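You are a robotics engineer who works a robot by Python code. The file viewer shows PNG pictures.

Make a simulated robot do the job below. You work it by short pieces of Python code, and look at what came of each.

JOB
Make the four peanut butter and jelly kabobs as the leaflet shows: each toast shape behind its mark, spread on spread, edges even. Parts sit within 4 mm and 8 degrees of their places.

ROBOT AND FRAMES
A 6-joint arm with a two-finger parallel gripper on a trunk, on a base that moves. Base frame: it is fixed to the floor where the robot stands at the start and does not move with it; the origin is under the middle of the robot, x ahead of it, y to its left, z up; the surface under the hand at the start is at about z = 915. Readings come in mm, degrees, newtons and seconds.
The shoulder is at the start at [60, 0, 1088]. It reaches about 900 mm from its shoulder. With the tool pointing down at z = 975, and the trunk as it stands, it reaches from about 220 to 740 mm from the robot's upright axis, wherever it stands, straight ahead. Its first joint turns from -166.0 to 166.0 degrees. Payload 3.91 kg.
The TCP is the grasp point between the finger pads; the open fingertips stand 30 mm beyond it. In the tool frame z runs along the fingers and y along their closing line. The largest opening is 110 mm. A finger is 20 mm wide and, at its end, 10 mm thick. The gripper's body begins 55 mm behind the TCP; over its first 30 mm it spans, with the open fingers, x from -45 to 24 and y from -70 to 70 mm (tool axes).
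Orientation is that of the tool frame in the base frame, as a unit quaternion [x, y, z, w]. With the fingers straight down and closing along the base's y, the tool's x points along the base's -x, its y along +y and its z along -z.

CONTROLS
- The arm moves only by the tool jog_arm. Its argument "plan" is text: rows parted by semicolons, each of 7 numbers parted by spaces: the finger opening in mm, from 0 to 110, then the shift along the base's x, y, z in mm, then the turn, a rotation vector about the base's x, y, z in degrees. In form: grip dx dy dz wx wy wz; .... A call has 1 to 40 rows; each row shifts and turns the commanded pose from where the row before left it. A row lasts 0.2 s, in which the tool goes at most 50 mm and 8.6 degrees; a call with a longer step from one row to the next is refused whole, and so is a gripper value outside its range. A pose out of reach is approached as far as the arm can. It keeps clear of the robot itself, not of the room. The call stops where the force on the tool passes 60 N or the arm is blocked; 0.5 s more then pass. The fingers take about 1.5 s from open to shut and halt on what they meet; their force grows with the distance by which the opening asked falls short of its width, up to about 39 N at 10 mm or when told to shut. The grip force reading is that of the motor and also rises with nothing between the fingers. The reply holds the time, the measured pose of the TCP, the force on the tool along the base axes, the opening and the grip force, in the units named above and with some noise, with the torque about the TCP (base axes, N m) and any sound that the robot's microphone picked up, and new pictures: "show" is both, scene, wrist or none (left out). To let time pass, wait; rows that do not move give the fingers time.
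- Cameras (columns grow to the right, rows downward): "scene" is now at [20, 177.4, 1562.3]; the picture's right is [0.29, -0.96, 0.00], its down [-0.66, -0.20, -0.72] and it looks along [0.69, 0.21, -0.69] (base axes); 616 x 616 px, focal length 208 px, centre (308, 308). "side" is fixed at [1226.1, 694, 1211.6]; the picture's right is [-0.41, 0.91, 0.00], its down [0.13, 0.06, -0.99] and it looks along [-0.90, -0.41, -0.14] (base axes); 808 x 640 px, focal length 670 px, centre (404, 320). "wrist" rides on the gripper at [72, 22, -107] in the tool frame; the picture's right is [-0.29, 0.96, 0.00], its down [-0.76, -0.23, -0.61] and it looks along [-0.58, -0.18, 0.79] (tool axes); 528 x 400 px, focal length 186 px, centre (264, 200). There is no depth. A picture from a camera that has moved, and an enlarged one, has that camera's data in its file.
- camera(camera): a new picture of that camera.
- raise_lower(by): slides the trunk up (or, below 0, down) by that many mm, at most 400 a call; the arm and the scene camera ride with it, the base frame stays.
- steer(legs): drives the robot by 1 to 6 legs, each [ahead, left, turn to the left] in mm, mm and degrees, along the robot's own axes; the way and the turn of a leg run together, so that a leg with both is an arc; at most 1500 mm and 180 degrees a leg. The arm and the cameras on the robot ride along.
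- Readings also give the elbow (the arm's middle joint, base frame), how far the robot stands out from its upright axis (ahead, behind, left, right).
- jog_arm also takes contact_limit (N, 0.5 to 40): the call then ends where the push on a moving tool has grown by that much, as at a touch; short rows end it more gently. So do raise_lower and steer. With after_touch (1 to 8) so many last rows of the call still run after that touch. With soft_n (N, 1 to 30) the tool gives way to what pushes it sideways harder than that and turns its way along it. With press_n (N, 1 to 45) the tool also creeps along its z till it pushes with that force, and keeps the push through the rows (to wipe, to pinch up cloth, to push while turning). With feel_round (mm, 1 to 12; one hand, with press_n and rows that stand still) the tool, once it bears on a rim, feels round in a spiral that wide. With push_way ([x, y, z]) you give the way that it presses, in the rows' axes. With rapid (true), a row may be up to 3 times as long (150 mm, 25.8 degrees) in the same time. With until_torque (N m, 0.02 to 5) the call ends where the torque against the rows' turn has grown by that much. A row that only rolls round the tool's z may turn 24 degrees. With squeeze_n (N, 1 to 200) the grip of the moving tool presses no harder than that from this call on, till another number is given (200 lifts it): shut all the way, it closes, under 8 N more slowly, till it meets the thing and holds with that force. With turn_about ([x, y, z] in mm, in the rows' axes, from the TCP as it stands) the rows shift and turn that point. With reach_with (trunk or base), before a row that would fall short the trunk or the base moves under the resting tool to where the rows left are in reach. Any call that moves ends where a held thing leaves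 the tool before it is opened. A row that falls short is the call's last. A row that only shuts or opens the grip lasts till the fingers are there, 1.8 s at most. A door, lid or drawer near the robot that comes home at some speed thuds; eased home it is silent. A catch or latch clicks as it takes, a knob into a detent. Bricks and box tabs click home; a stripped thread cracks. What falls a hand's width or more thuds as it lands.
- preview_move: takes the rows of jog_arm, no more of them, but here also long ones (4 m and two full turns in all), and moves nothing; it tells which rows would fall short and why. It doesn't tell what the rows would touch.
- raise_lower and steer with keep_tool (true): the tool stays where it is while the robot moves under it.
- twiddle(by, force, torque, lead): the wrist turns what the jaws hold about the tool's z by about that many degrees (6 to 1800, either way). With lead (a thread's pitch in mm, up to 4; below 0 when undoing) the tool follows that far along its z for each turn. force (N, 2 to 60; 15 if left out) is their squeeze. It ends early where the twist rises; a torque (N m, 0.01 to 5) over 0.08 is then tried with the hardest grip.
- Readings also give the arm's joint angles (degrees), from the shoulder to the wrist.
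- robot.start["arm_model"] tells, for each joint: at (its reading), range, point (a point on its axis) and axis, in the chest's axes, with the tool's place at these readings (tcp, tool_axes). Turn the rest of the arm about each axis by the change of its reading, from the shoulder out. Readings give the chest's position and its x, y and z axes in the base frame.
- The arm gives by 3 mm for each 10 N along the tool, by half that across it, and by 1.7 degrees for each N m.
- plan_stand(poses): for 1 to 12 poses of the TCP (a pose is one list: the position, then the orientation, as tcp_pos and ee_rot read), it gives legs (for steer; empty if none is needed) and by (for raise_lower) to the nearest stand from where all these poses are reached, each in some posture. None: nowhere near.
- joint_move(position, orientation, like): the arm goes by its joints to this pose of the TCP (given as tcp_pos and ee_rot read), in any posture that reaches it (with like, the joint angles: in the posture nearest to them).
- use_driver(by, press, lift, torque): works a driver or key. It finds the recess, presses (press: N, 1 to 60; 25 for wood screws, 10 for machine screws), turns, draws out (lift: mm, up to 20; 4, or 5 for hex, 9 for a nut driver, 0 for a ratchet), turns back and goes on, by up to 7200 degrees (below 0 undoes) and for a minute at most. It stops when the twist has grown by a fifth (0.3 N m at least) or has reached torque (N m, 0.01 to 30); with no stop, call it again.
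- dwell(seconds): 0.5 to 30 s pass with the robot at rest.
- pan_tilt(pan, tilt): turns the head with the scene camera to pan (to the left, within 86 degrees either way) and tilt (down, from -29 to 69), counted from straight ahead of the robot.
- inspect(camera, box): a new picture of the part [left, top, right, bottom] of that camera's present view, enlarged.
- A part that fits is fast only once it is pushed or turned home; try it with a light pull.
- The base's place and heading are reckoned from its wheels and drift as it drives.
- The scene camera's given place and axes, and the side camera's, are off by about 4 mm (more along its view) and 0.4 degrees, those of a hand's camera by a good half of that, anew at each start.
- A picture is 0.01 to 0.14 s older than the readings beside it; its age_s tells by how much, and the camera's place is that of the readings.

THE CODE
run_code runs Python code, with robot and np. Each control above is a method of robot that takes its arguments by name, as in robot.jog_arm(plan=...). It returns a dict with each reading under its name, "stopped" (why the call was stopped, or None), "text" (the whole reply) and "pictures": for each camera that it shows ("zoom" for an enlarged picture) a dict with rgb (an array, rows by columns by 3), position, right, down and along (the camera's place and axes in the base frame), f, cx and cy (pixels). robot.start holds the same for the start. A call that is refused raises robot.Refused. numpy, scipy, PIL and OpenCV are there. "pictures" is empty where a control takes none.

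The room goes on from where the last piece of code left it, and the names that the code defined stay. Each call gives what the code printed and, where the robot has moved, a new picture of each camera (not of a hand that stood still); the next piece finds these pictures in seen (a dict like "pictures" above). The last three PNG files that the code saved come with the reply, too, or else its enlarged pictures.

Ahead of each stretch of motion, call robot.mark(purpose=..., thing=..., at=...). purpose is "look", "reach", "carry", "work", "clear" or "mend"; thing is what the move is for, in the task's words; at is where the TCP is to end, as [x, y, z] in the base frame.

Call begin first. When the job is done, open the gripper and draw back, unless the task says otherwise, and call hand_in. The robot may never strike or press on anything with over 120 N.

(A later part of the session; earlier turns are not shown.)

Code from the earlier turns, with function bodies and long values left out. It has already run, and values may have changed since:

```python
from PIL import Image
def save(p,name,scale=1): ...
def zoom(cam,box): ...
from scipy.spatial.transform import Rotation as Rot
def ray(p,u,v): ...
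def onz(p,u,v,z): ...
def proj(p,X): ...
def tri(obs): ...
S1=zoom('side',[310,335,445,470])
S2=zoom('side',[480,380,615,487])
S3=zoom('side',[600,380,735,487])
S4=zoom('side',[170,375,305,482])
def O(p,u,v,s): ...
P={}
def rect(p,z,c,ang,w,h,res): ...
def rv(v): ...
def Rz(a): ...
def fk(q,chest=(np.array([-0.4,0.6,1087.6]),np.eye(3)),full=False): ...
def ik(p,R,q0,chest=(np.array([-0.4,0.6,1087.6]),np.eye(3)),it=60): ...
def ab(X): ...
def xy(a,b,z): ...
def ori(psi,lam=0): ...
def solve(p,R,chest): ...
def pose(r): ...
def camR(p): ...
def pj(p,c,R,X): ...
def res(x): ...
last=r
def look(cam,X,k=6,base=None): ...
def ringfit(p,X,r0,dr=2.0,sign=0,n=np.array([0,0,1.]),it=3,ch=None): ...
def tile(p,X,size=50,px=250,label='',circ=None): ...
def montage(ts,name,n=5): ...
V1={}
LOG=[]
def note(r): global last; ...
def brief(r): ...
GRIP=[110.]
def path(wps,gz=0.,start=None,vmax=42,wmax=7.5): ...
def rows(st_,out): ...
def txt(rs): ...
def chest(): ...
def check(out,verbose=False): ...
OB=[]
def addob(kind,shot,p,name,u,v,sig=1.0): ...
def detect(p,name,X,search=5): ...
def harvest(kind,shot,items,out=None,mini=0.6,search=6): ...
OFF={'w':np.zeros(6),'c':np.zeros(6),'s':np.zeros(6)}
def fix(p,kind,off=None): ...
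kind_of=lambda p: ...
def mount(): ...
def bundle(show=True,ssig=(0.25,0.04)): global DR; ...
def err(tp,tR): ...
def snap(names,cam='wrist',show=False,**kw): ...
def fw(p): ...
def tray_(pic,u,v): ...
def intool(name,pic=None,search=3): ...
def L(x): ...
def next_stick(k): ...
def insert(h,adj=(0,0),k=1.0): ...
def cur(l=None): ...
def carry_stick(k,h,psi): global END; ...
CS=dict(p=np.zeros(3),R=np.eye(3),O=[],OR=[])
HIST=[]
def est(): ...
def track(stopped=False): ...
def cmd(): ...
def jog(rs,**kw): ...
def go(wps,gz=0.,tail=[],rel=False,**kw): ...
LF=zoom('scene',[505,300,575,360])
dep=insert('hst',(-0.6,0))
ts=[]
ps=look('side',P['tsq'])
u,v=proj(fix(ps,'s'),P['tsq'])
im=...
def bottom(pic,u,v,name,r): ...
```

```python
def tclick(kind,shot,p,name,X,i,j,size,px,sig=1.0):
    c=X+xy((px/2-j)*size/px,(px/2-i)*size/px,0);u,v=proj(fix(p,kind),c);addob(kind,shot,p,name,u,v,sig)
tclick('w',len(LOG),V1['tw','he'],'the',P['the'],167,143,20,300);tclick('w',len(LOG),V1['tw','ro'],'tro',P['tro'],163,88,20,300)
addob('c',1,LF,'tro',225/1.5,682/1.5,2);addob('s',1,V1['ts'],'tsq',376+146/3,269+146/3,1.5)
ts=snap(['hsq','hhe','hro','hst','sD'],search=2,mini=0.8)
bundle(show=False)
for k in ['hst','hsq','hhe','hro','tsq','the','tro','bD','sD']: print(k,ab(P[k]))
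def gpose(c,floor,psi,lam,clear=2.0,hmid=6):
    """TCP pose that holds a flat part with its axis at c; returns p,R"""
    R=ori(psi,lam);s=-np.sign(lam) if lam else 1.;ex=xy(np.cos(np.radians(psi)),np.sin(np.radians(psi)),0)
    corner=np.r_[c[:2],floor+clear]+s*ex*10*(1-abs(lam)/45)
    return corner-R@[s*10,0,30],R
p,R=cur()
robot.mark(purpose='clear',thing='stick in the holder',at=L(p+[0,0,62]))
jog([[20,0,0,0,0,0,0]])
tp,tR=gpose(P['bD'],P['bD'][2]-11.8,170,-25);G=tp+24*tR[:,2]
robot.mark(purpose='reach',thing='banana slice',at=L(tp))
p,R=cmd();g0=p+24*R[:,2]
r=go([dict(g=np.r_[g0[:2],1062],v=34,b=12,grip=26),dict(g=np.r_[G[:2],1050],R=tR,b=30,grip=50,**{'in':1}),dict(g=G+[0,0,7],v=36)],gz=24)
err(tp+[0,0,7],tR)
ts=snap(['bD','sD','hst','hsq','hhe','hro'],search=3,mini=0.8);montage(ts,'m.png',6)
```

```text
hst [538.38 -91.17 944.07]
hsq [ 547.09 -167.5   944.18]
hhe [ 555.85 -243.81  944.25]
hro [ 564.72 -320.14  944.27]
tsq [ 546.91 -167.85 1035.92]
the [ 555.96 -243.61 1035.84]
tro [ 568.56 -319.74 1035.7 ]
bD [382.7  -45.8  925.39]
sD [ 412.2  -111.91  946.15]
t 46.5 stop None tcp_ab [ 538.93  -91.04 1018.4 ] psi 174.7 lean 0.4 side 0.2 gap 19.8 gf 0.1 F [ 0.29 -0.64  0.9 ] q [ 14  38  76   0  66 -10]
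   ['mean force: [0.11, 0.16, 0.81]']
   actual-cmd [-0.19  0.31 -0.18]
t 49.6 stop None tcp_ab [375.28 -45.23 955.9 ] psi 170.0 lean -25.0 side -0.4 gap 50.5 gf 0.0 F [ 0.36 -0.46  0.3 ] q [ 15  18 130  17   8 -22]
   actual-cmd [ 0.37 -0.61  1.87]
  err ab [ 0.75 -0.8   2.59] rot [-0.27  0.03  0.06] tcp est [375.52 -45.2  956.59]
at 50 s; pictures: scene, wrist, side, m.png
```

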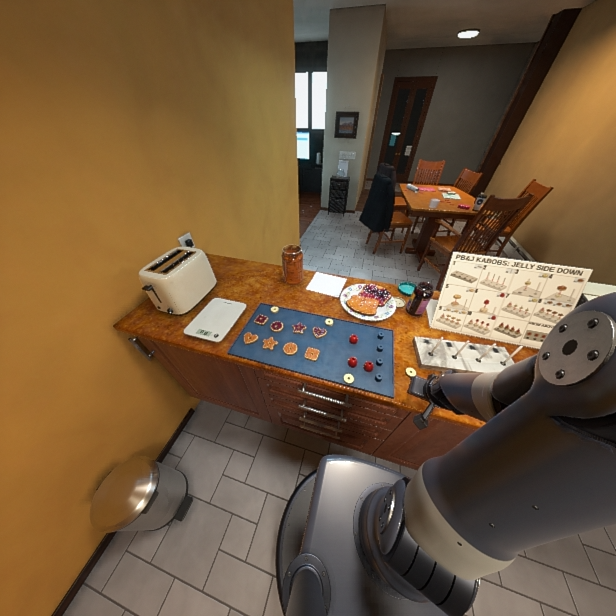

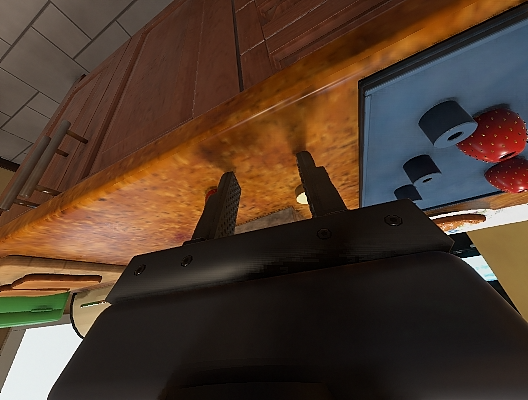

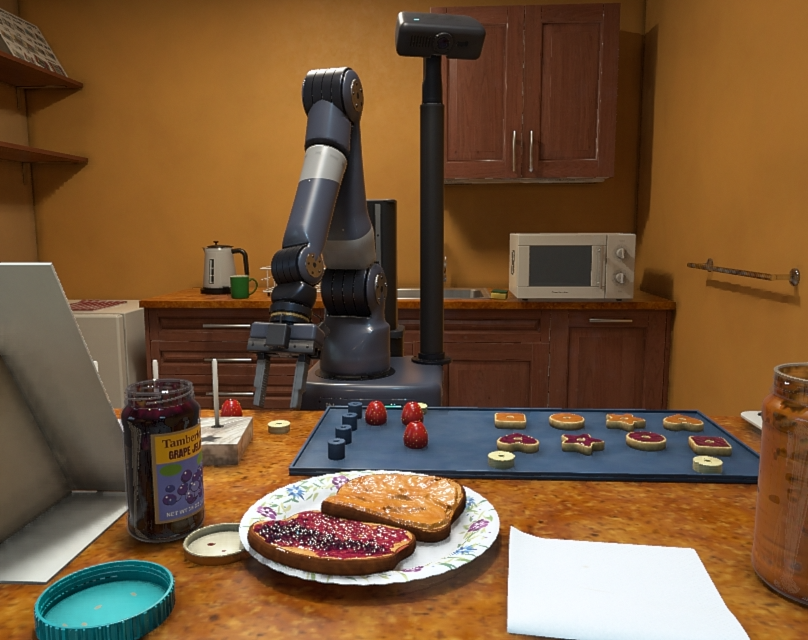

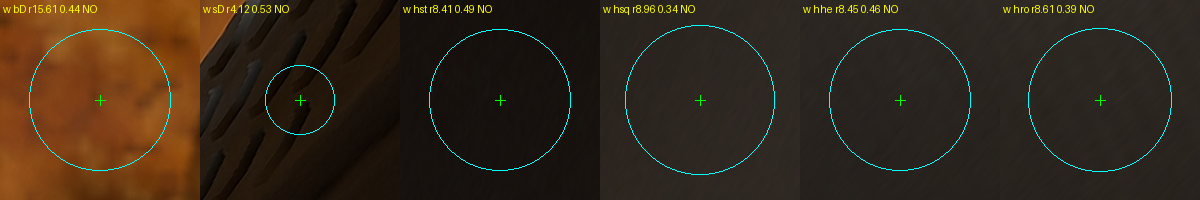

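```python
print(last['text'])
sc=seen['scene'];sd=seen['side']
X,e=tri([(fix(sc,'c'),411,371.5),(fix(sd,'s'),279.5,423.5)]);print(ab(X),e)
a=look('scene',X,base=sc);b=look('side',X,base=sd);save(a,'a.png',1.4);save(b,'b.png',1.2)
c,rr,rms,inl=detect(fix(a,'c'),'bD',np.r_[X[:2],P['bD'][2]],6);print(ab(c),rr,inl)
for k in ['sD','bA','bB','bC','sA','sB','sC','Psq','Pro','Pst','Phe','Jhe','Jst','Jro','Jsq','hst','hsq']:
    q=look('scene',P[k],base=sc);cc,rr,rms,inl=detect(fix(q,'c'),k,P[k],4);print(k,ab(cc-P[k])[:2],rr,inl)
```

```text
clock: 49.6
tcp_pos: [367.2, 89.7, 955.9]
ee_rot: [-0.091, 0.972, 0.017, 0.216]
ft_force: [0.5, -0.3, 0.3]
torque: [-0.01, 0.01, -0.04]
finger_gap: 50.5
grip_force: 0.0
joint angles: [14.9, 18.0, 0.0, 129.9, 17.2, 7.5, -22.3]
elbow: [129.7, 57.3, 1440.2]
joints allow a turn about the tool's z of: [200.0, -150.0]
trunk travel left (down, up): [-528.0, 62.0]
robot x, y, heading: [-11.8, 30.5, 20.0]
stands out: [401.0, 296.0, 296.0, 296.0]
chest position: [-11.2, 33.4, 1087.7]
chest axes: [[0.9407, 0.3391, -0.0003], [-0.3391, 0.9407, -0.0003], [0.0002, 0.0004, 1.0]]
head pan, tilt: [16.7, 43.6]
[461.88 -26.24 925.83] [0.38, 0.38]
[460.77 -26.75 925.39] 15.96 0.9
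sD [5.1  1.76] 4.4 0.58
bA [-0.03  0.07] 15.94 0.99
bB [0.6  0.07] 16.03 0.98
bC [-0.04  0.07] 16.04 0.91
sA [-0.09  0.23] 3.8 0.99
sB [-0.11  0.14] 3.8 0.99
sC [0.06 0.22] 3.76 0.81
Psq [-0.14  0.04] 5.55 0.94
Pro [0.13 0.07] 5.57 0.94
Pst [0.15 0.16] 5.56 0.97
Phe [0.04 0.03] 5.54 0.89
Jhe [-0.08  0.09] 5.64 0.73
Jst [-0.12  0.1 ] 5.62 0.8
Jro [0.12 0.04] 5.7 0.84
Jsq [0.21 0.06] 5.66 0.87
hst [-0.06  0.13] 8.41 0.89
hsq [0.07 0.05] 8.39 0.86
at 50 s; pictures: a.png, b.png
```

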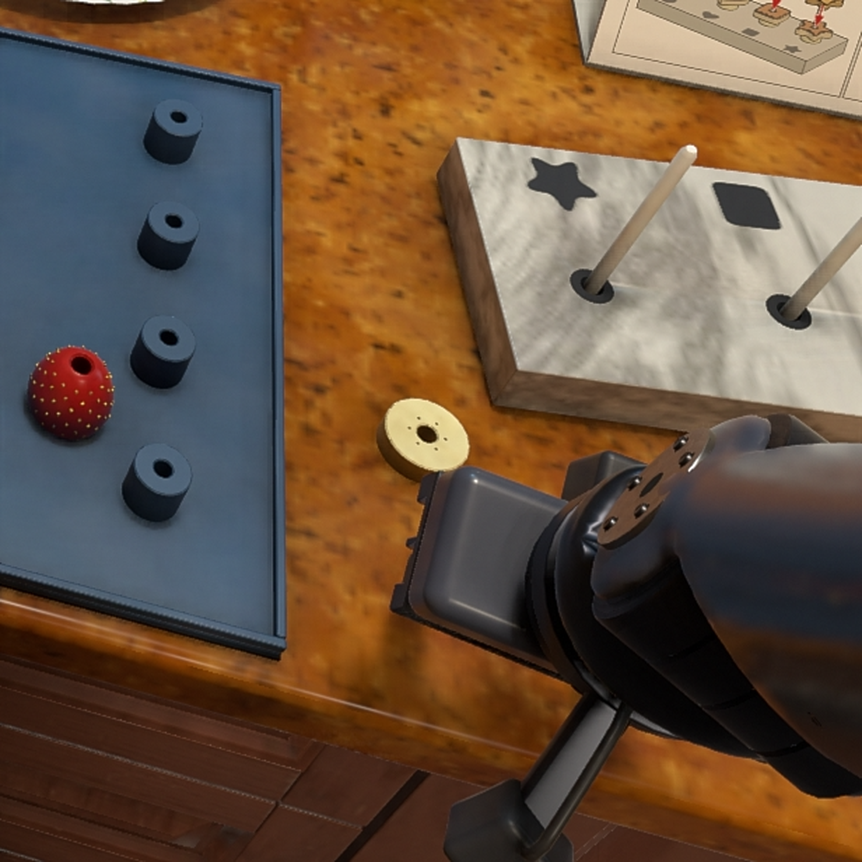

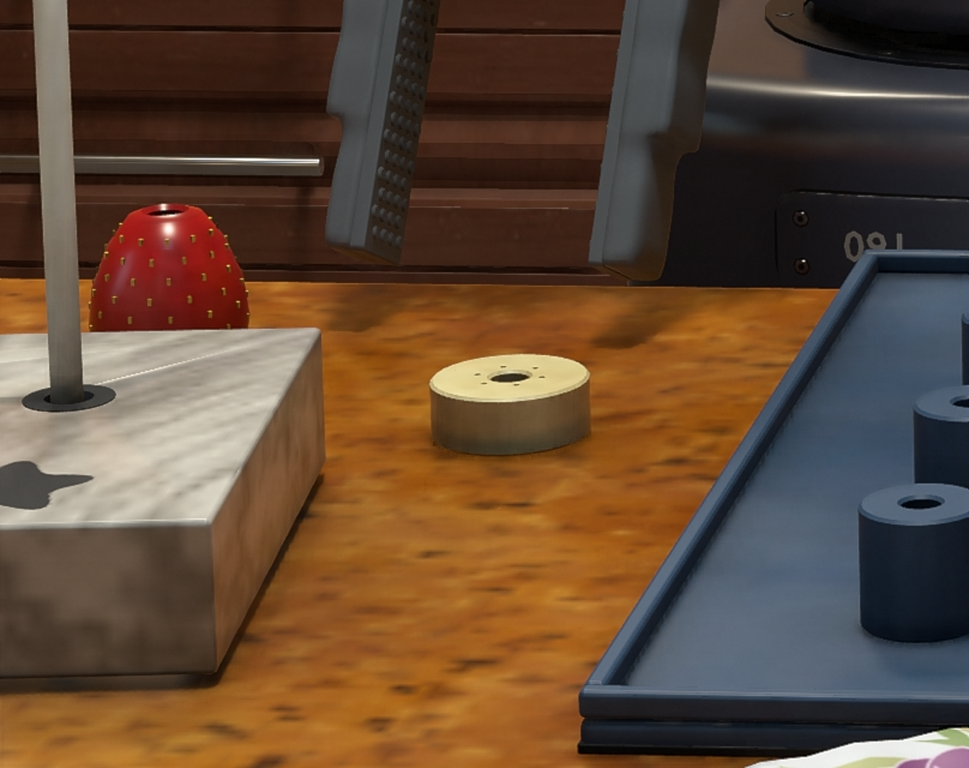

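```python
OB[:]=[(o[0],o[1],o[2],'bD0' if o[3]=='bD' else o[3],*o[4:]) for o in OB];P['bD0']=P['bD'].copy();P['bD']=c.copy()
u,v=proj(fix(a,'c'),c);addob('c',1,a,'bD',u,v);addob('s',1,b,'bD',510/1.2,377/1.2,1.5)
tp,tR=gpose(P['bD'],P['bD'][2]-11.8,174,-25);G=tp+24*tR[:,2]
robot.mark(purpose='reach',thing='banana slice, at its new place',at=L(tp))
p,R=cmd();g0=p+24*R[:,2]
r=go([dict(g=g0+xy(25,10,18),b=12,v=30),dict(g=G+[0,0,22],R=tR,b=8,v=30,**{'in':1}),dict(g=G+[0,0,5],v=15)],gz=24)
err(tp+[0,0,5],tR)
ts=snap(['bD','sD'],search=3,mini=0.7);montage(ts,'m.png',6)
```

```text
t 51.1 stop None tcp_ab [450.69 -25.08 952.6 ] psi 173.7 lean -25.5 side -0.2 gap 50.5 gf 0.1 F [ 1.3  -0.81 -0.7 ] q [  8  26 118   6  10  -8]
   actual-cmd [-1.05  0.69  0.13]
  err ab [-0.82  0.91 -0.14] rot [-0.17 -0.27 -0.36] tcp est [451.93 -25.   951.86]
at 51 s; pictures: scene, wrist, side, m.png
```

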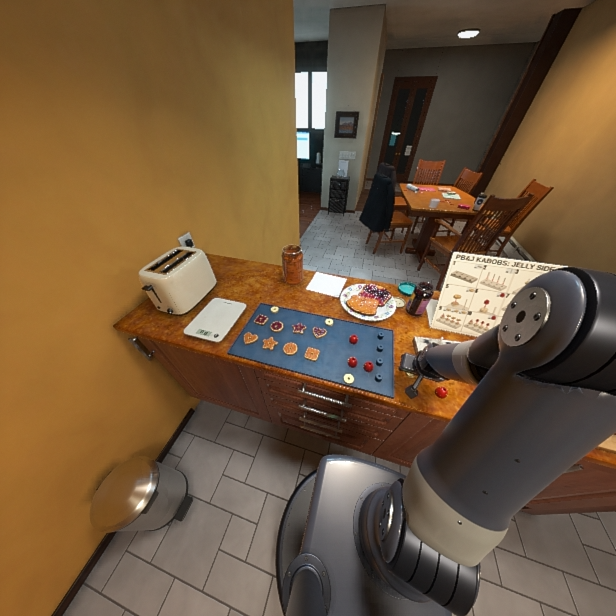

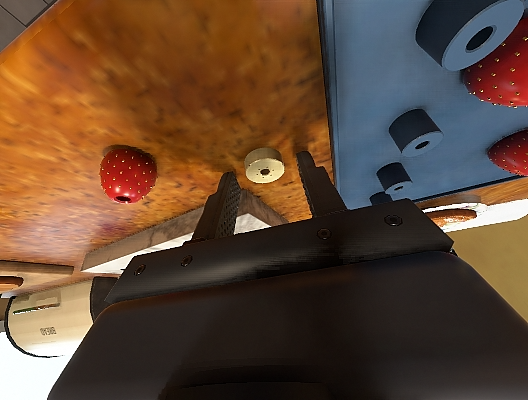

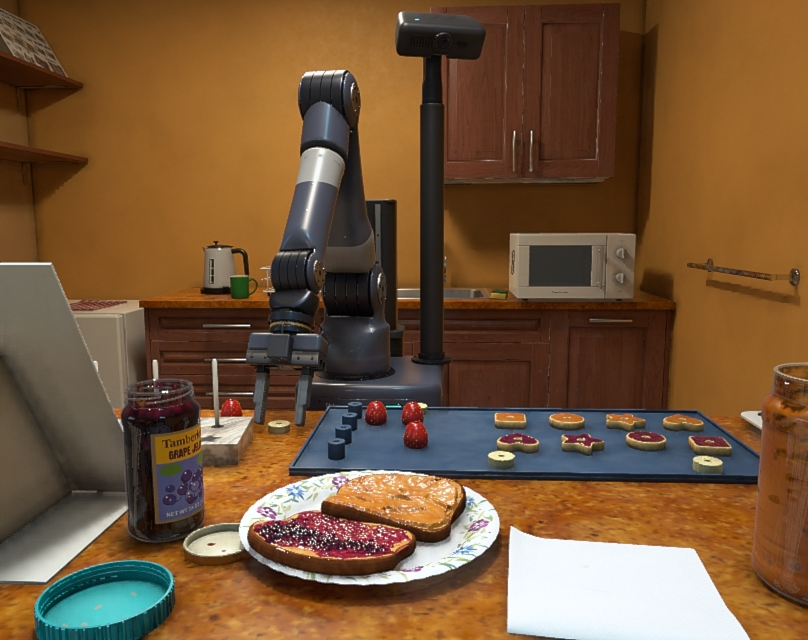

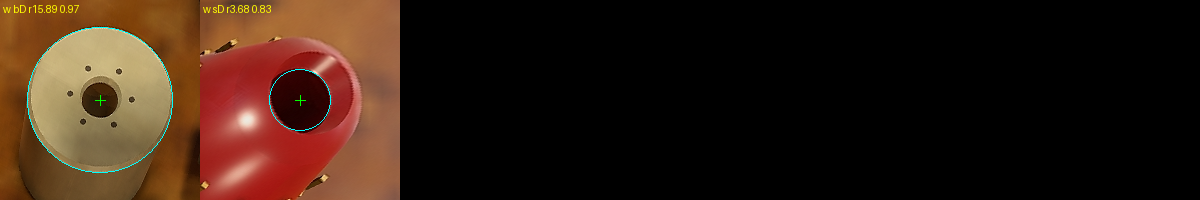

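```python
OB[:]=[o for o in OB if not(o[0]=='w' and o[1]==len(LOG) and o[3]=='sD')]
def settle_and_grip(name,psi,lam,width,thick=11.8,sq=8,clear=2.0,off=None):
    c,rr,inl=intool(name,search=3)
    if inl<0.6: c=P[name]
    cc=c if off is None else c+off
    tp,tR=gpose(cc,P[name][2]-thick,psi,lam,clear);p,R=cur();d=tp-p;print('correction',ab(d),rr,inl)
    w=np.degrees(Rot.from_matrix(tR@R.T).as_rotvec())
    g=GRIP[0]
    return jog([[g-(g-width-7)/2,*(d*0.6),*(w*0.6)],[width+7,*(d*0.4),*(w*0.4)],[0,0,0,0,0,0,0]],squeeze_n=sq)
def inhand(name,X=None,save_as='h.png'):
    X=P[name] if X is None else X
    pic=look('wrist',X,base=last['w'],k=4);c,rr,rms,inl=detect(fix(pic,'w'),name,X,4);p,R=cur()
    t=R.T@(c-p);print('in hand',name,t,'r',rr,inl,'world',ab(c))
    if save_as: Image.fromarray(tile(fix(pic,'w'),c,size=80,px=560,circ=rr)).save(save_as)
    return t,R.T@np.array([0,0,1.]),pic
settle_and_grip('bD',174,-25,32)
HT,HN,_=inhand('bD')
b=look('side',P['bD']+[0,0,10]);save(b,'b.png',1.0)
p,R=cur();print('low corner z',(p+R@[10,0,30])[2])
```

```text
correction [ 1.86 -0.89 -4.86] 15.89 0.97
t 53.3 stop None tcp_ab [454.87 -26.75 947.8 ] psi 174.1 lean -24.7 side -0.0 gap 27.3 gf 3.5 F [ 0.1  -0.57  0.3 ] q [  9  27 117   8  11 -11]
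   actual-cmd [ 0.82 -0.23  0.27]
in hand bD [ 3.18 -1.56 22.87] r 15.92 0.48 world [461.62 -29.1  925.39]
low corner z 916.0703445563063
at 53 s; pictures: scene, wrist, side, h.png, b.png
```

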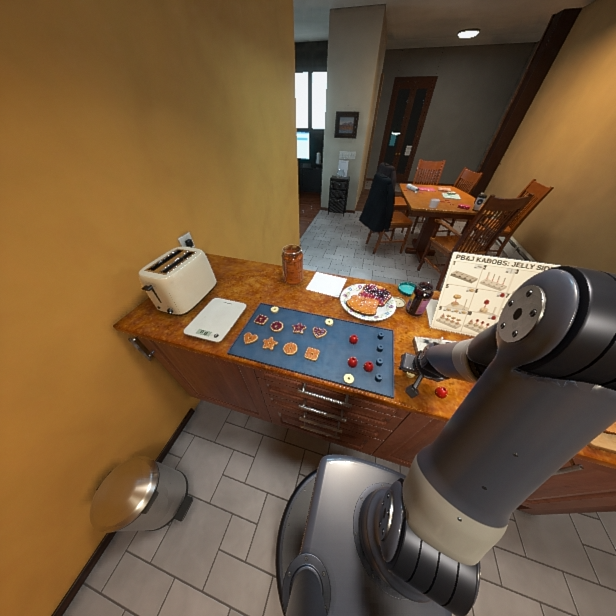

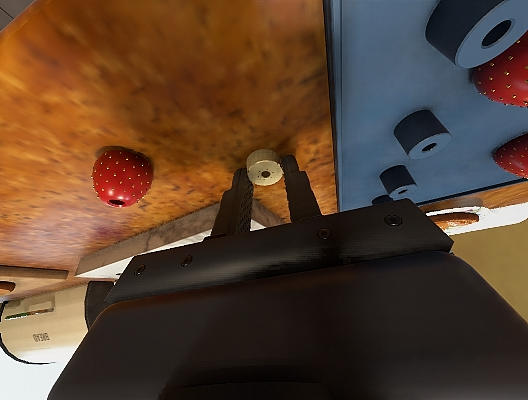

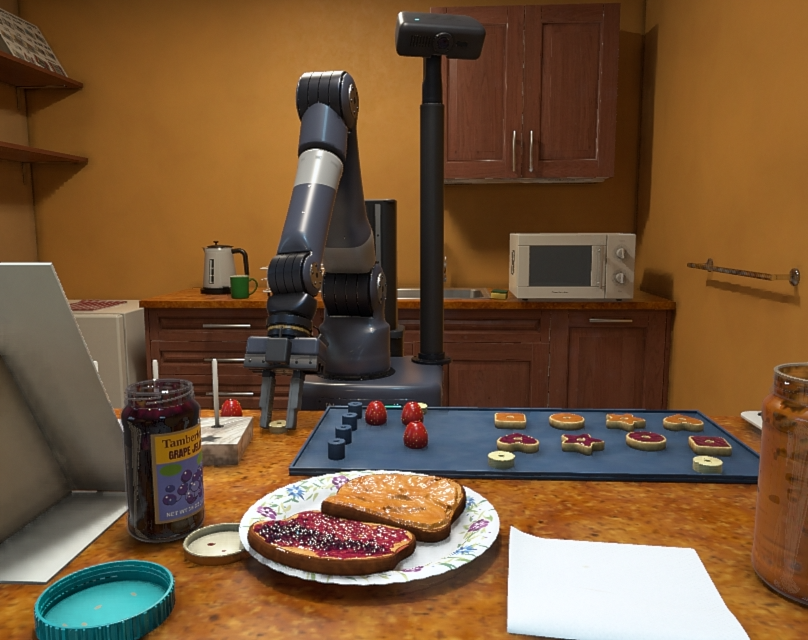

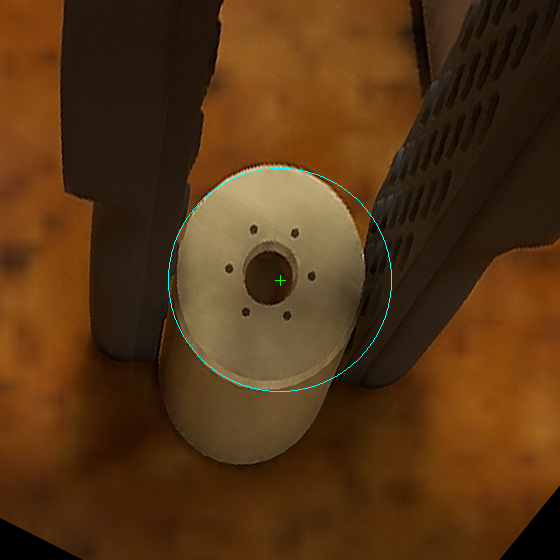

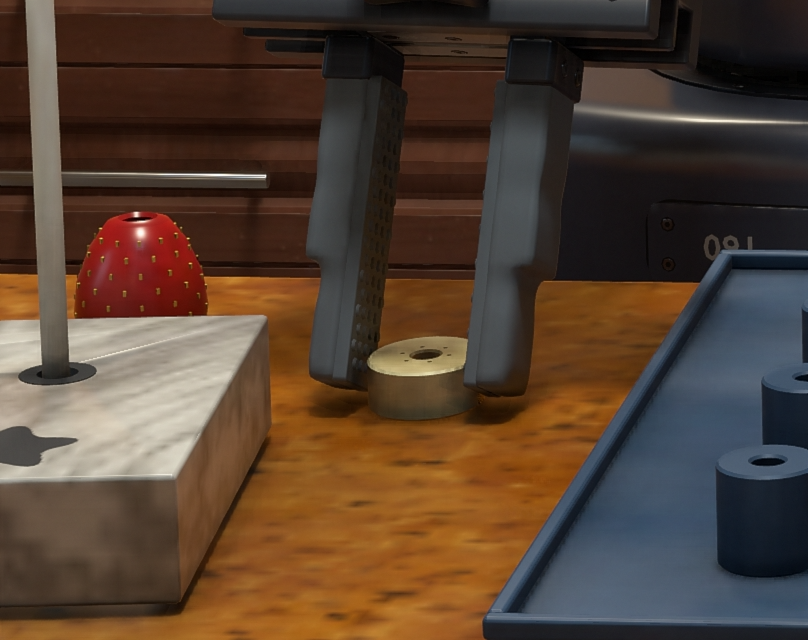

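```python
HT=np.array([2.5,0,23.2])
def carry(to,tR,hover=30,lift=None,thick=12,mid=None,**kw):
    """takes the held part so that the top of its hole (HT) is hover+thick above the point to"""
    p,R=cmd();gz=24;g0=p+gz*R[:,2]
    tp=to+[0,0,hover+thick]-tR@HT;G=tp+gz*tR[:,2]
    zc=max(G[2]+6,1066)
    w=[dict(g=np.r_[g0[:2],g0[2]+(lift or 70)],v=34,b=30)]
    if mid is not None: w+=mid
    w+=[dict(g=np.r_[G[:2],zc+8],R=tR,b=10,**{'in':1}),dict(g=G,v=18)]
    r=go(w,gz=gz,**kw);err(tp,tR);return r
tR=ori(165,-25)
robot.mark(purpose='carry',thing='banana slice onto the round kabob',at=L(P['hro']+[0,0,12]-tR@HT))
r=carry(P['tro'],tR,hover=20,lift=125,squeeze_n=2.5)
p,R=cur();X=p+R@HT
K=look('wrist',X-[0,0,14],base=last['w']);save(K,'k.png',2)
Image.fromarray(np.hstack([tile(fix(K,'w'),X,size=40,px=400),tile(fix(K,'w'),P['tro'],size=40,px=400)])).save('m.png')
```

```text
t 57.1 stop None tcp_ab [ 561.62 -317.72 1089.1 ] psi 164.9 lean -25.0 side 0.1 gap 25.8 gf 5.4 F [ 0.28 -0.96  0.3 ] q [ 38  40  64  12  53 -28]
   actual-cmd [ 0.35  0.05 -0.65]
  err ab [ 0.68 -0.14 -0.65] rot [ 0.05  0.   -0.13] tcp est [ 561.96 -317.93 1089.13]
at 57 s; pictures: scene, wrist, side, k.png, m.png
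```

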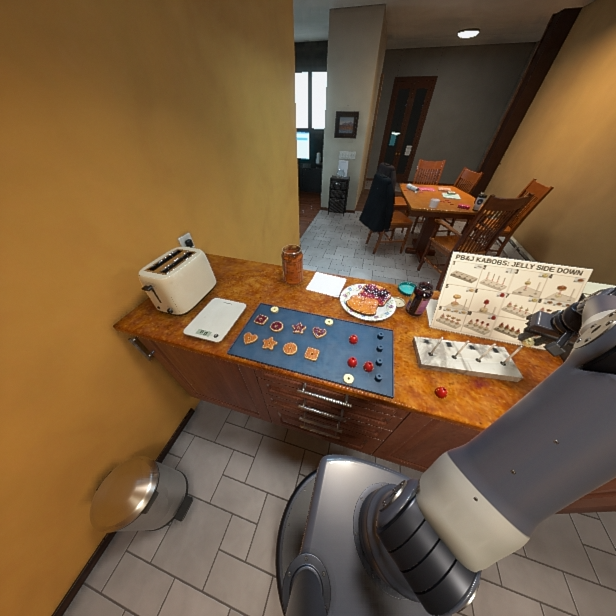

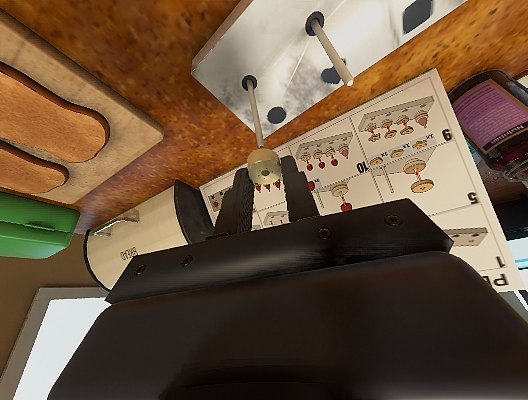

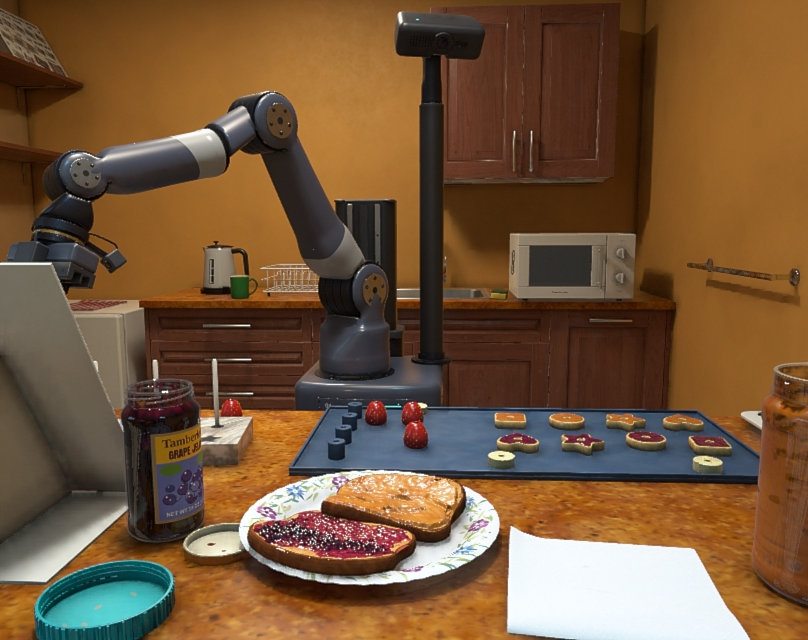

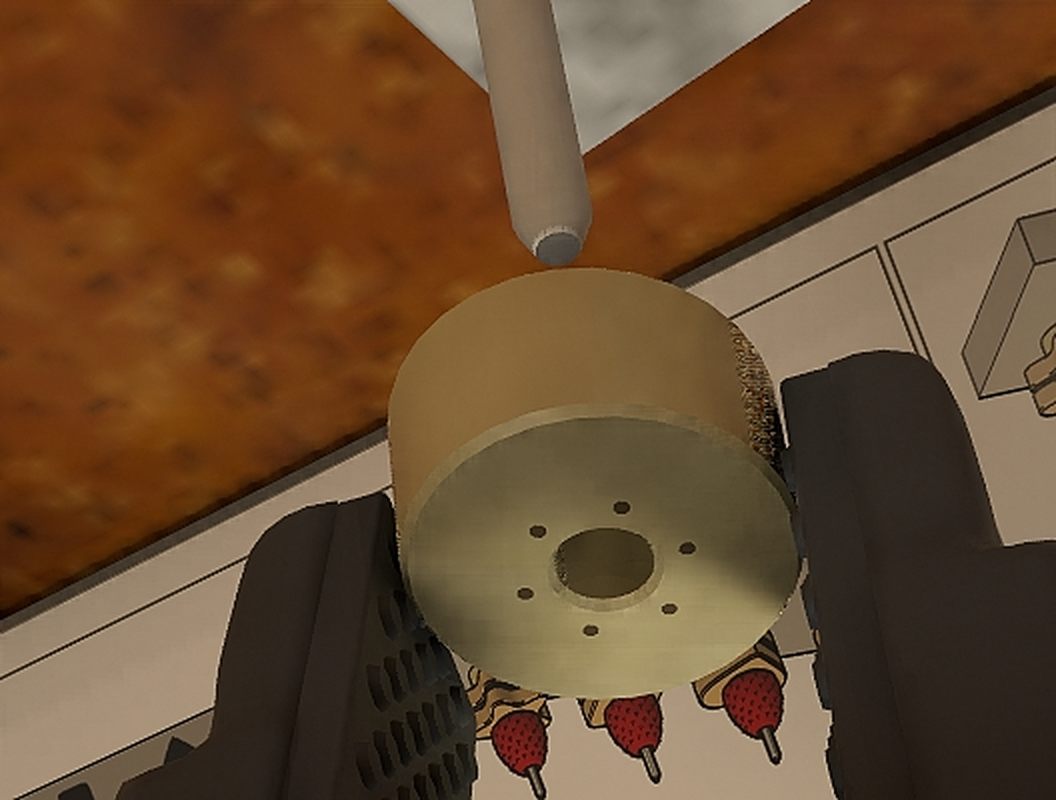

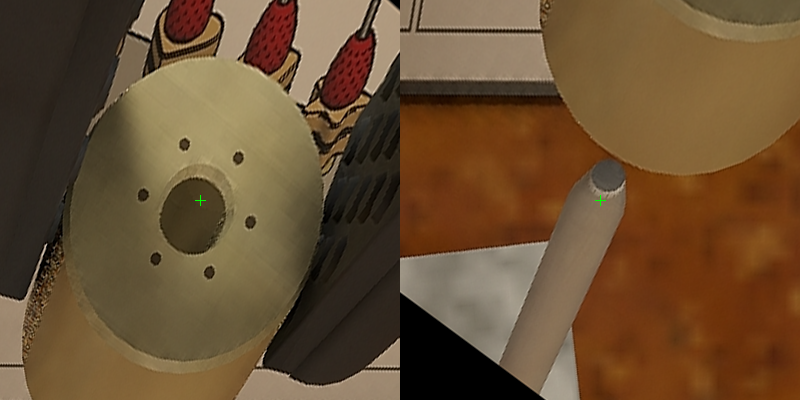

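```python
addob('w',len(LOG),K,'tro',558/2,248/2,1)
ts=snap(['hro','hhe'],search=3,mini=0.75)
pw=look('wrist',P['the'],base=last['w']);pc=look('scene',P['tro'],base=seen['scene']);pc2=look('scene',(P['tst'] if 'tst' in P else P['hst']+[0,0,91.5])*0.5+P['tsq']*0.5,base=seen['scene'])
P['tst']=P['hst']+[0,0,91.5]
T=[tile(fix(pw,'w'),P['the'],20,300,'w he'),tile(fix(pc,'c'),P['tro'],20,300,'c ro'),tile(fix(pc,'c'),P['the'],20,300,'c he'),tile(fix(pc2,'c'),P['tsq'],20,300,'c sq'),tile(fix(pc2,'c'),P['tst'],20,300,'c st')]
montage(T,'m.png',5);save(pc,'a.png',1.5)
```

```text
at 57 s; pictures: m.png, a.png
```

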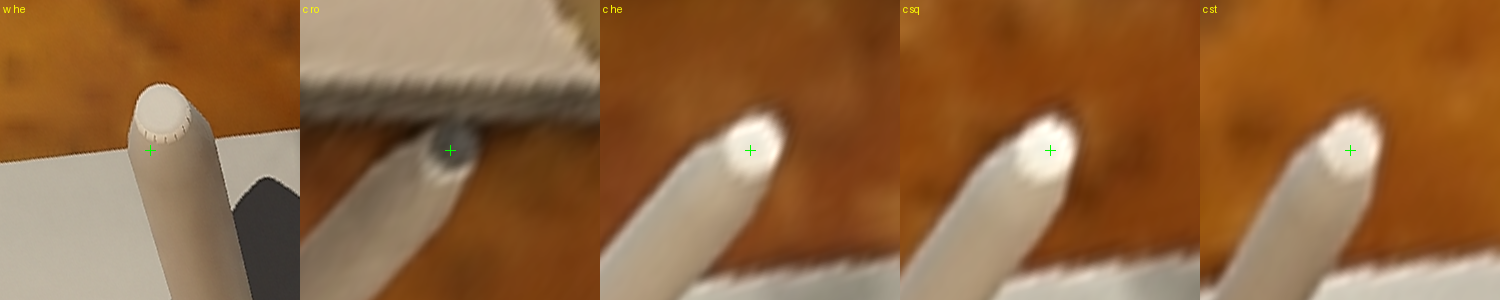

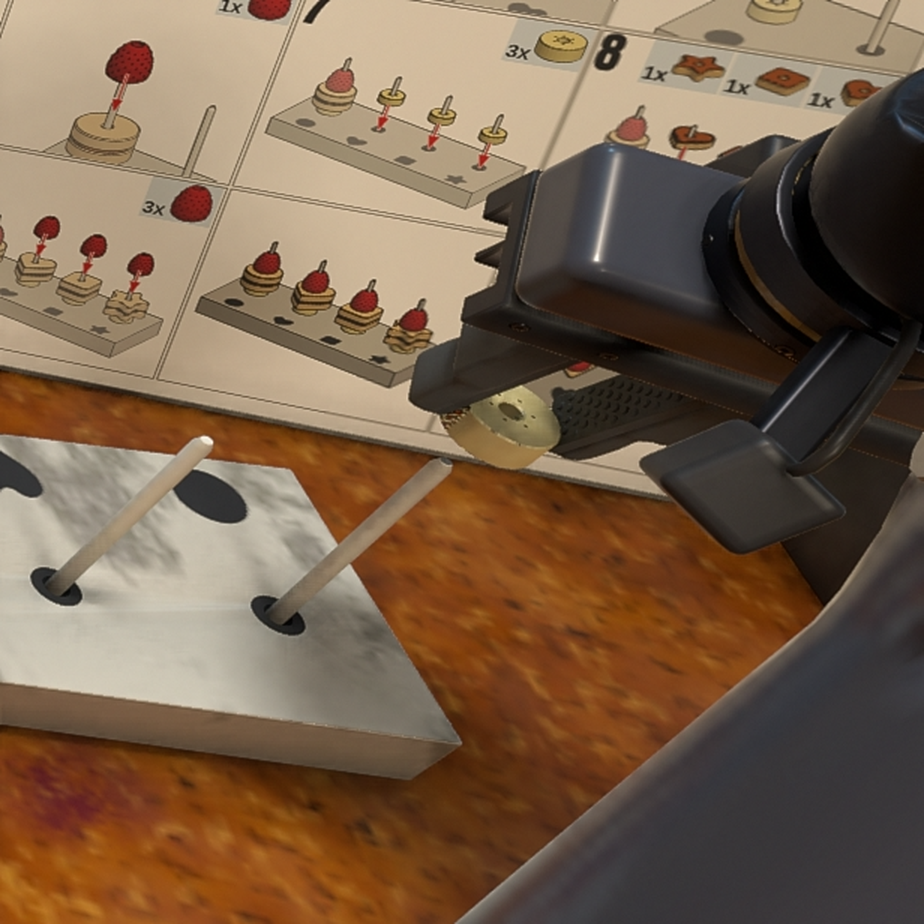

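```python
tclick('w',len(LOG),pw,'the',P['the'],110,162,20,300)
tclick('c',1,pc,'tro',P['tro'],146,152,20,300);tclick('c',1,pc,'the',P['the'],145,155,20,300);tclick('c',1,pc2,'tsq',P['tsq'],147,149,20,300);tclick('c',1,pc2,'tst',P['tst'],146,153,20,300)
addob('s',1,b,'hst',57,374,3)
ps=look('side',P['tst']);u,v=proj(fix(ps,'s'),P['tst']);print(u,v)
Image.fromarray(ps['rgb'].astype(np.uint8)).crop((int(u)-50,int(v)-50,int(u)+50,int(v)+50)).resize((300,300),Image.LANCZOS).save('b.png')
OB.pop()
bundle(ssig=(0.5,0.08))
for k in ['hst','hsq','hhe','hro','tst','tsq','the','tro']: print(k,ab(P[k]))
hc=np.mean([[538,532],[622,508],[687,548],[670,609],[591,630],[525,594]],0)/2
X,e=tri([(fw(K),*hc),(fix(pc,'c'),511/1.5,409/1.5)]);print('hole',ab(X),e)
print('plane',ab(onz(fw(K),*hc,(cur()[0]+cur()[1]@HT)[2])))
```

```text
427.79534490652145 319.3017877281462
rms {'w': 0.85, 'c': 0.45, 's': 0.22} fing [-3.24 -1.57 -2.38 -2.21  0.8  -1.88  2.67  3.34 -1.48 -0.56 -0.12 -1.62
  0.88  2.42]
OFF {'w': array([-2.29, -0.62,  1.4 ,  0.32, -0.29, -0.02]), 'c': array([-0.3 , -0.21,  0.67, -0.2 ,  0.26, -0.05]), 's': array([-12.83,   3.63,  -0.37,   0.09,   0.51,   0.35])} DR [0.88 0.91 0.45] sd w [0.34 0.4  0.72 0.09 0.06 0.07]
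true mount [  71.63   20.29 -105.06] given [  71.31   22.59 -106.55]
worst [('w', 22, 'the', [-1.3, -9.1]), ('c', 1, 'the', [-3.3, 1.4]), ('w', 27, 'the', [0.9, 2.5]), ('w', 27, 'hhe', [-0.9, -1.3])]
shots {21: [-0.03, 0.21, 0.07, -0.02, -0.0, -0.0], 22: [0.63, -0.24, -0.09, -0.07, 0.06, 0.04], 25: [-0.11, -0.1, -0.02, 0.01, -0.01, -0.0], 27: [0.01, -0.03, -0.47, 0.23, -0.06, 0.03]}
hst [538.06 -91.01 944.63]
hsq [ 546.9  -167.4   944.71]
hhe [ 555.83 -243.78  944.78]
hro [ 564.66 -320.21  944.78]
tst [ 538.48  -90.98 1035.55]
tsq [ 546.86 -167.47 1036.43]
the [ 553.41 -240.52 1037.03]
tro [ 568.56 -319.59 1036.47]
hole [ 568.16 -319.58 1066.14] [0.02, 0.02]
plane [ 567.1  -319.08 1067.04]
at 57 s; pictures: b.png
```

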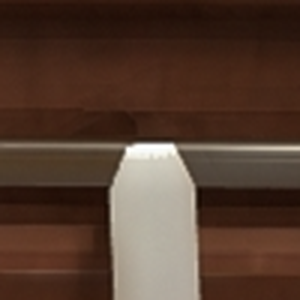

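```python
del OB[-5:]
OFFs={k:v.copy() for k,v in OFF.items()}
# redo on fresh tiles
P['the']=np.array(xy(556,-243.6,1035.8))
T=[tile(fix(pw,'w'),P['the'],20,300,'w he'),tile(fix(pc,'c'),P['tro'],20,300,'c ro'),tile(fix(pc,'c'),P['the'],20,300,'c he'),tile(fix(pc2,'c'),P['tsq'],20,300,'c sq'),tile(fix(pc2,'c'),P['tst'],20,300,'c st')]
montage(T,'m.png',5)
```

```text
at 57 s; pictures: m.png
```

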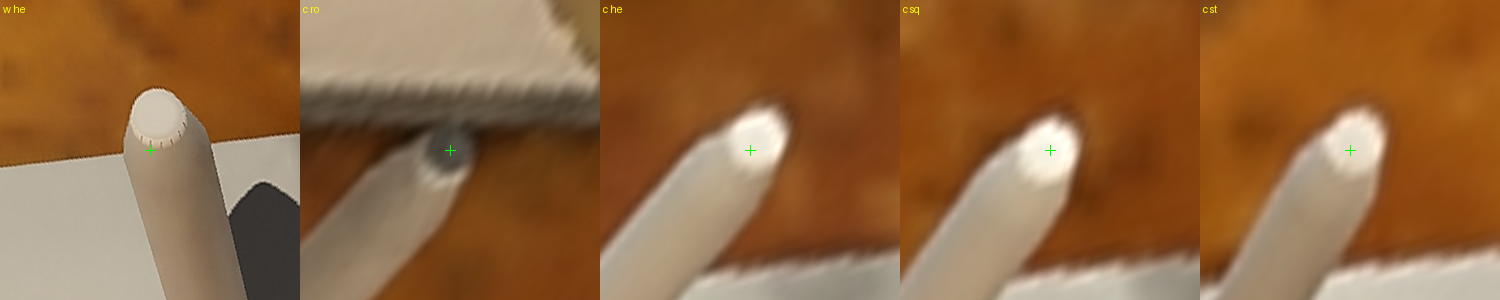

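```python
tclick('w',len(LOG),pw,'the',P['the'],158,114,20,300)
tclick('c',1,pc,'tro',P['tro'],149,149,20,300);tclick('c',1,pc,'the',P['the'],159,138,20,300);tclick('c',1,pc2,'tsq',P['tsq'],149,149,20,300);tclick('c',1,pc2,'tst',P['tst'],155,142,20,300)
addob('s',1,ps,'tst',377+150.5/3,269+149/3,1.5)
bundle(ssig=(0.5,0.08))
for k in ['hst','hsq','hhe','hro','tst','tsq','the','tro']: print(k,ab(P[k]))
X,e=tri([(fw(K),*hc),(fix(pc,'c'),511/1.5,409/1.5)]);print('hole',ab(X),e,'d',ab(P['tro']-X))
```

```text
rms {'w': 0.25, 'c': 0.25, 's': 0.21} fing [-4.57 -0.66 -3.76 -1.92  2.33 -2.27  3.84  2.62 -1.51 -0.33  0.38 -1.62
  1.18  2.14]
OFF {'w': array([-2.41, -0.58,  0.83,  0.29, -0.26, -0.04]), 'c': array([-0.28, -0.25, -0.27, -0.19,  0.24, -0.06]), 's': array([-12.4 ,   2.72,  -0.46,   0.07,   0.49,   0.35])} DR [0.83 1.02 0.46] sd w [0.35 0.4  0.72 0.09 0.06 0.07]
true mount [  71.97   20.27 -105.54] given [  71.31   22.59 -106.55]
worst [('w', 0, 'k1', [-1.1, -0.2]), ('c', 0, 'k3', [-0.6, -0.6]), ('w', 0, 'sB', [-0.7, -0.5]), ('w', 22, 'the', [0.3, 0.7])]
shots {21: [-0.0, 0.23, 0.07, -0.02, -0.0, 0.0], 22: [0.88, 0.14, -0.21, 0.01, 0.03, 0.03], 25: [-0.1, 0.01, 0.0, -0.0, -0.01, -0.0], 27: [-0.08, -0.65, -0.52, 0.04, 0.03, -0.04]}
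hst [537.89 -90.91 945.1 ]
hsq [ 546.76 -167.33  945.17]
hhe [ 555.64 -243.76  945.22]
hro [ 564.55 -320.17  945.23]
tst [ 538.16  -90.91 1036.75]
tsq [ 546.79 -167.42 1036.94]
the [ 556.07 -243.83 1036.93]
tro [ 568.29 -319.34 1037.  ]
hole [ 567.46 -319.13 1066.9 ] [0.22, 0.22] d [  0.83  -0.21 -29.9 ]
at 57 s; pictures: none, as the robot has not moved
```

```python
def thread(X,k,top_final,grip=0,lim=3.5,pre=(0,0)):
    """X: measured top of the hole now. goes over the tip of stick k and down its line till the hole's top is at top_final"""
    tip=P['t'+k];base=P['h'+k];line=lambda z: base+(tip-base)*min(1,(z-base[2])/(tip[2]-base[2]))
    n=int(np.ceil((X[2]-top_final)/4.9));zs=np.linspace(X[2],top_final,n+1)[1:]
    pts=[];
    for i,z in enumerate(zs):
        q=line(z-6)+xy(pre[0],pre[1],0);f=min(1,(i+1)/2);pts.append(np.r_[X[:2]*(1-f)+q[:2]*f,z])
    d=np.diff(np.vstack([X,pts]),axis=0)
    z0=cur()[0][2]
    r=jog([[grip,*x,0,0,0] for x in d],contact_limit=lim);left=X[2]-top_final-(z0-cur()[0][2]);print('left to go',left);return left
left=thread(X,'ro',957.4)
K=look('wrist',P['hro']+[0,0,12],base=last['w'],k=4);save(K,'k.png',1.5)
```

```text
t 62.1 stop None tcp_ab [ 558.17 -317.81  978.4 ] psi 164.9 lean -25.0 side -0.0 gap 25.7 gf 5.0 F [-0.07 -0.19  0.4 ] q [ 38  48  72  16  39 -34]
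   actual-cmd [-0.83  0.58 -1.31]
left to go -0.447572611707983
at 62 s; pictures: scene, wrist, side, k.png
```

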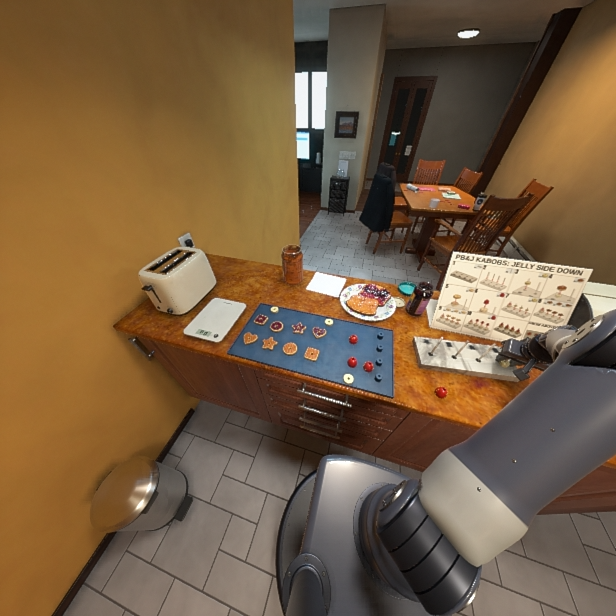

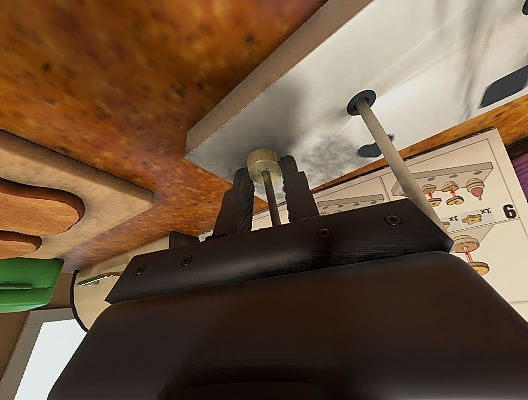

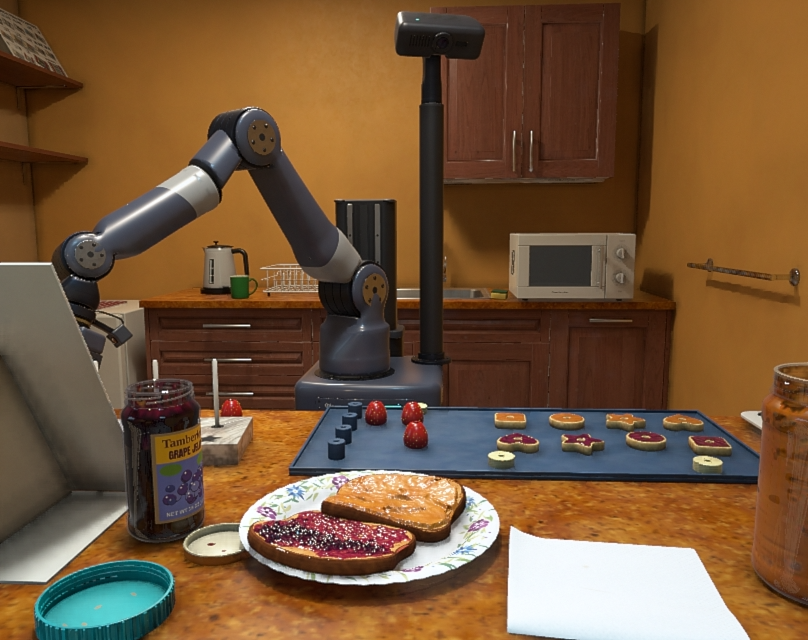

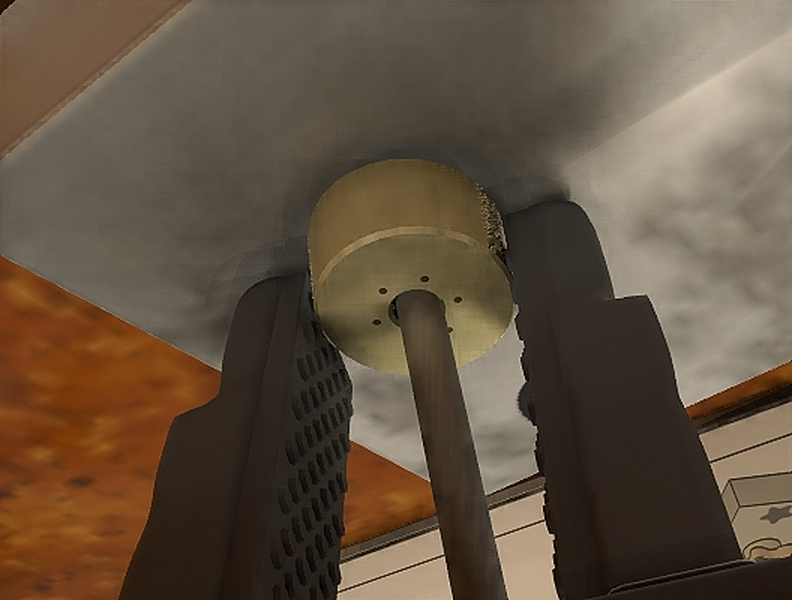

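```python
def release(opening,thing):
    p,R=cur();robot.mark(purpose='clear',thing=thing,at=L(p+[0,0,90]))
    jog([[opening,0,0,0,0,0,0]])
def leave_and_reach(name,psi,lam,opening,thing,thick=11.8,above=5,back=0.5,off=None,zc=1066,mid=None,keep=None):
    cc=P[name] if off is None else P[name]+off
    tp,tR=gpose(cc,P[name][2]-thick,psi,lam);G=tp+24*tR[:,2]
    robot.mark(purpose='reach',thing=thing,at=L(tp))
    p,R=cmd();g0=p+24*R[:,2];h=zc-g0[2];t=R[:,2]
    up=g0+[0,0,h]+(np.r_[t[:2],0]/t[2]*h*back)
    w=[dict(g=up,v=36,b=14,grip=GRIP[0])]+(mid or [])+[dict(g=np.r_[G[:2],G[2]+75],R=tR,b=25,grip=opening,**{'in':1}),dict(g=G+[0,0,above],v=30)]
    if mid is None:
        # stay high till past the row of sticks
        f=np.clip((-40-ab(up)[1])/(ab(G)[1]-ab(up)[1]),0,0.8)
        if f>0.05:
            Rm=Rot.from_rotvec(f*Rot.from_matrix(tR@R.T).as_rotvec()).as_matrix()@R
            w.insert(1,dict(g=np.r_[(up+(G-up)*f)[:2],zc],R=Rm,b=60,grip=GRIP[0]+f*(opening-GRIP[0])))
    r=go(w,gz=24);err(tp+[0,0,above],tR)
release(44,'banana slice')
K=look('wrist',P['hro']+[0,0,12],base=last['w'],k=4);save(K,'k.png',1.2)
leave_and_reach('Pro',200,0,66,'round peanut butter toast')
ts=snap(['Pro','Psq','Pst','Phe','Jhe','Jst','Jro','bA','sB'],search=3,mini=0.8)
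pc=look('scene',P['hro']+[0,0,40]);save(pc,'a.png',1.4)
```

```text
t 62.7 stop None tcp_ab [ 558.29 -317.21  977.5 ] psi 164.9 lean -25.0 side -0.0 gap 43.7 gf 0.0 F [-0.04 -0.09 -0.8 ] q [ 38  48  72  16  38 -34]
   ['mean force: [0.45, -0.32, -0.2]']
   actual-cmd [-0.24  1.25 -1.94]
Traceback (most recent call last):
  File "code40", line 20, in <module>
    leave_and_reach('Pro',200,0,66,'round peanut butter toast')
    ~~~~~~~~~~~~~~~^^^^^^^^^^^^^^^^^^^^^^^^^^^^^^^^^^^^^^^^^^^^
  File "code40", line 17, in leave_and_reach
    r=go(w,gz=24);err(tp+[0,0,above],tR)
  File "code27", line 21, in go
    r=jog(rs[i:i+40],**kw)
  File "code27", line 13, in jog
    rs=np.round(np.array(rs,float),3);r=robot.jog_arm(plan=txt(rs),show='none',**kw);GRIP[0]=float(rs[-1][0]);note(r)
                                        ~~~~~~~~~~~~~^^^^^^^^^^^^^^^^^^^^^^^^^^^^^^^
Refused: row 14 steps farther than a row can; nothing moved
at 63 s; pictures: scene, wrist, side, k.png
```

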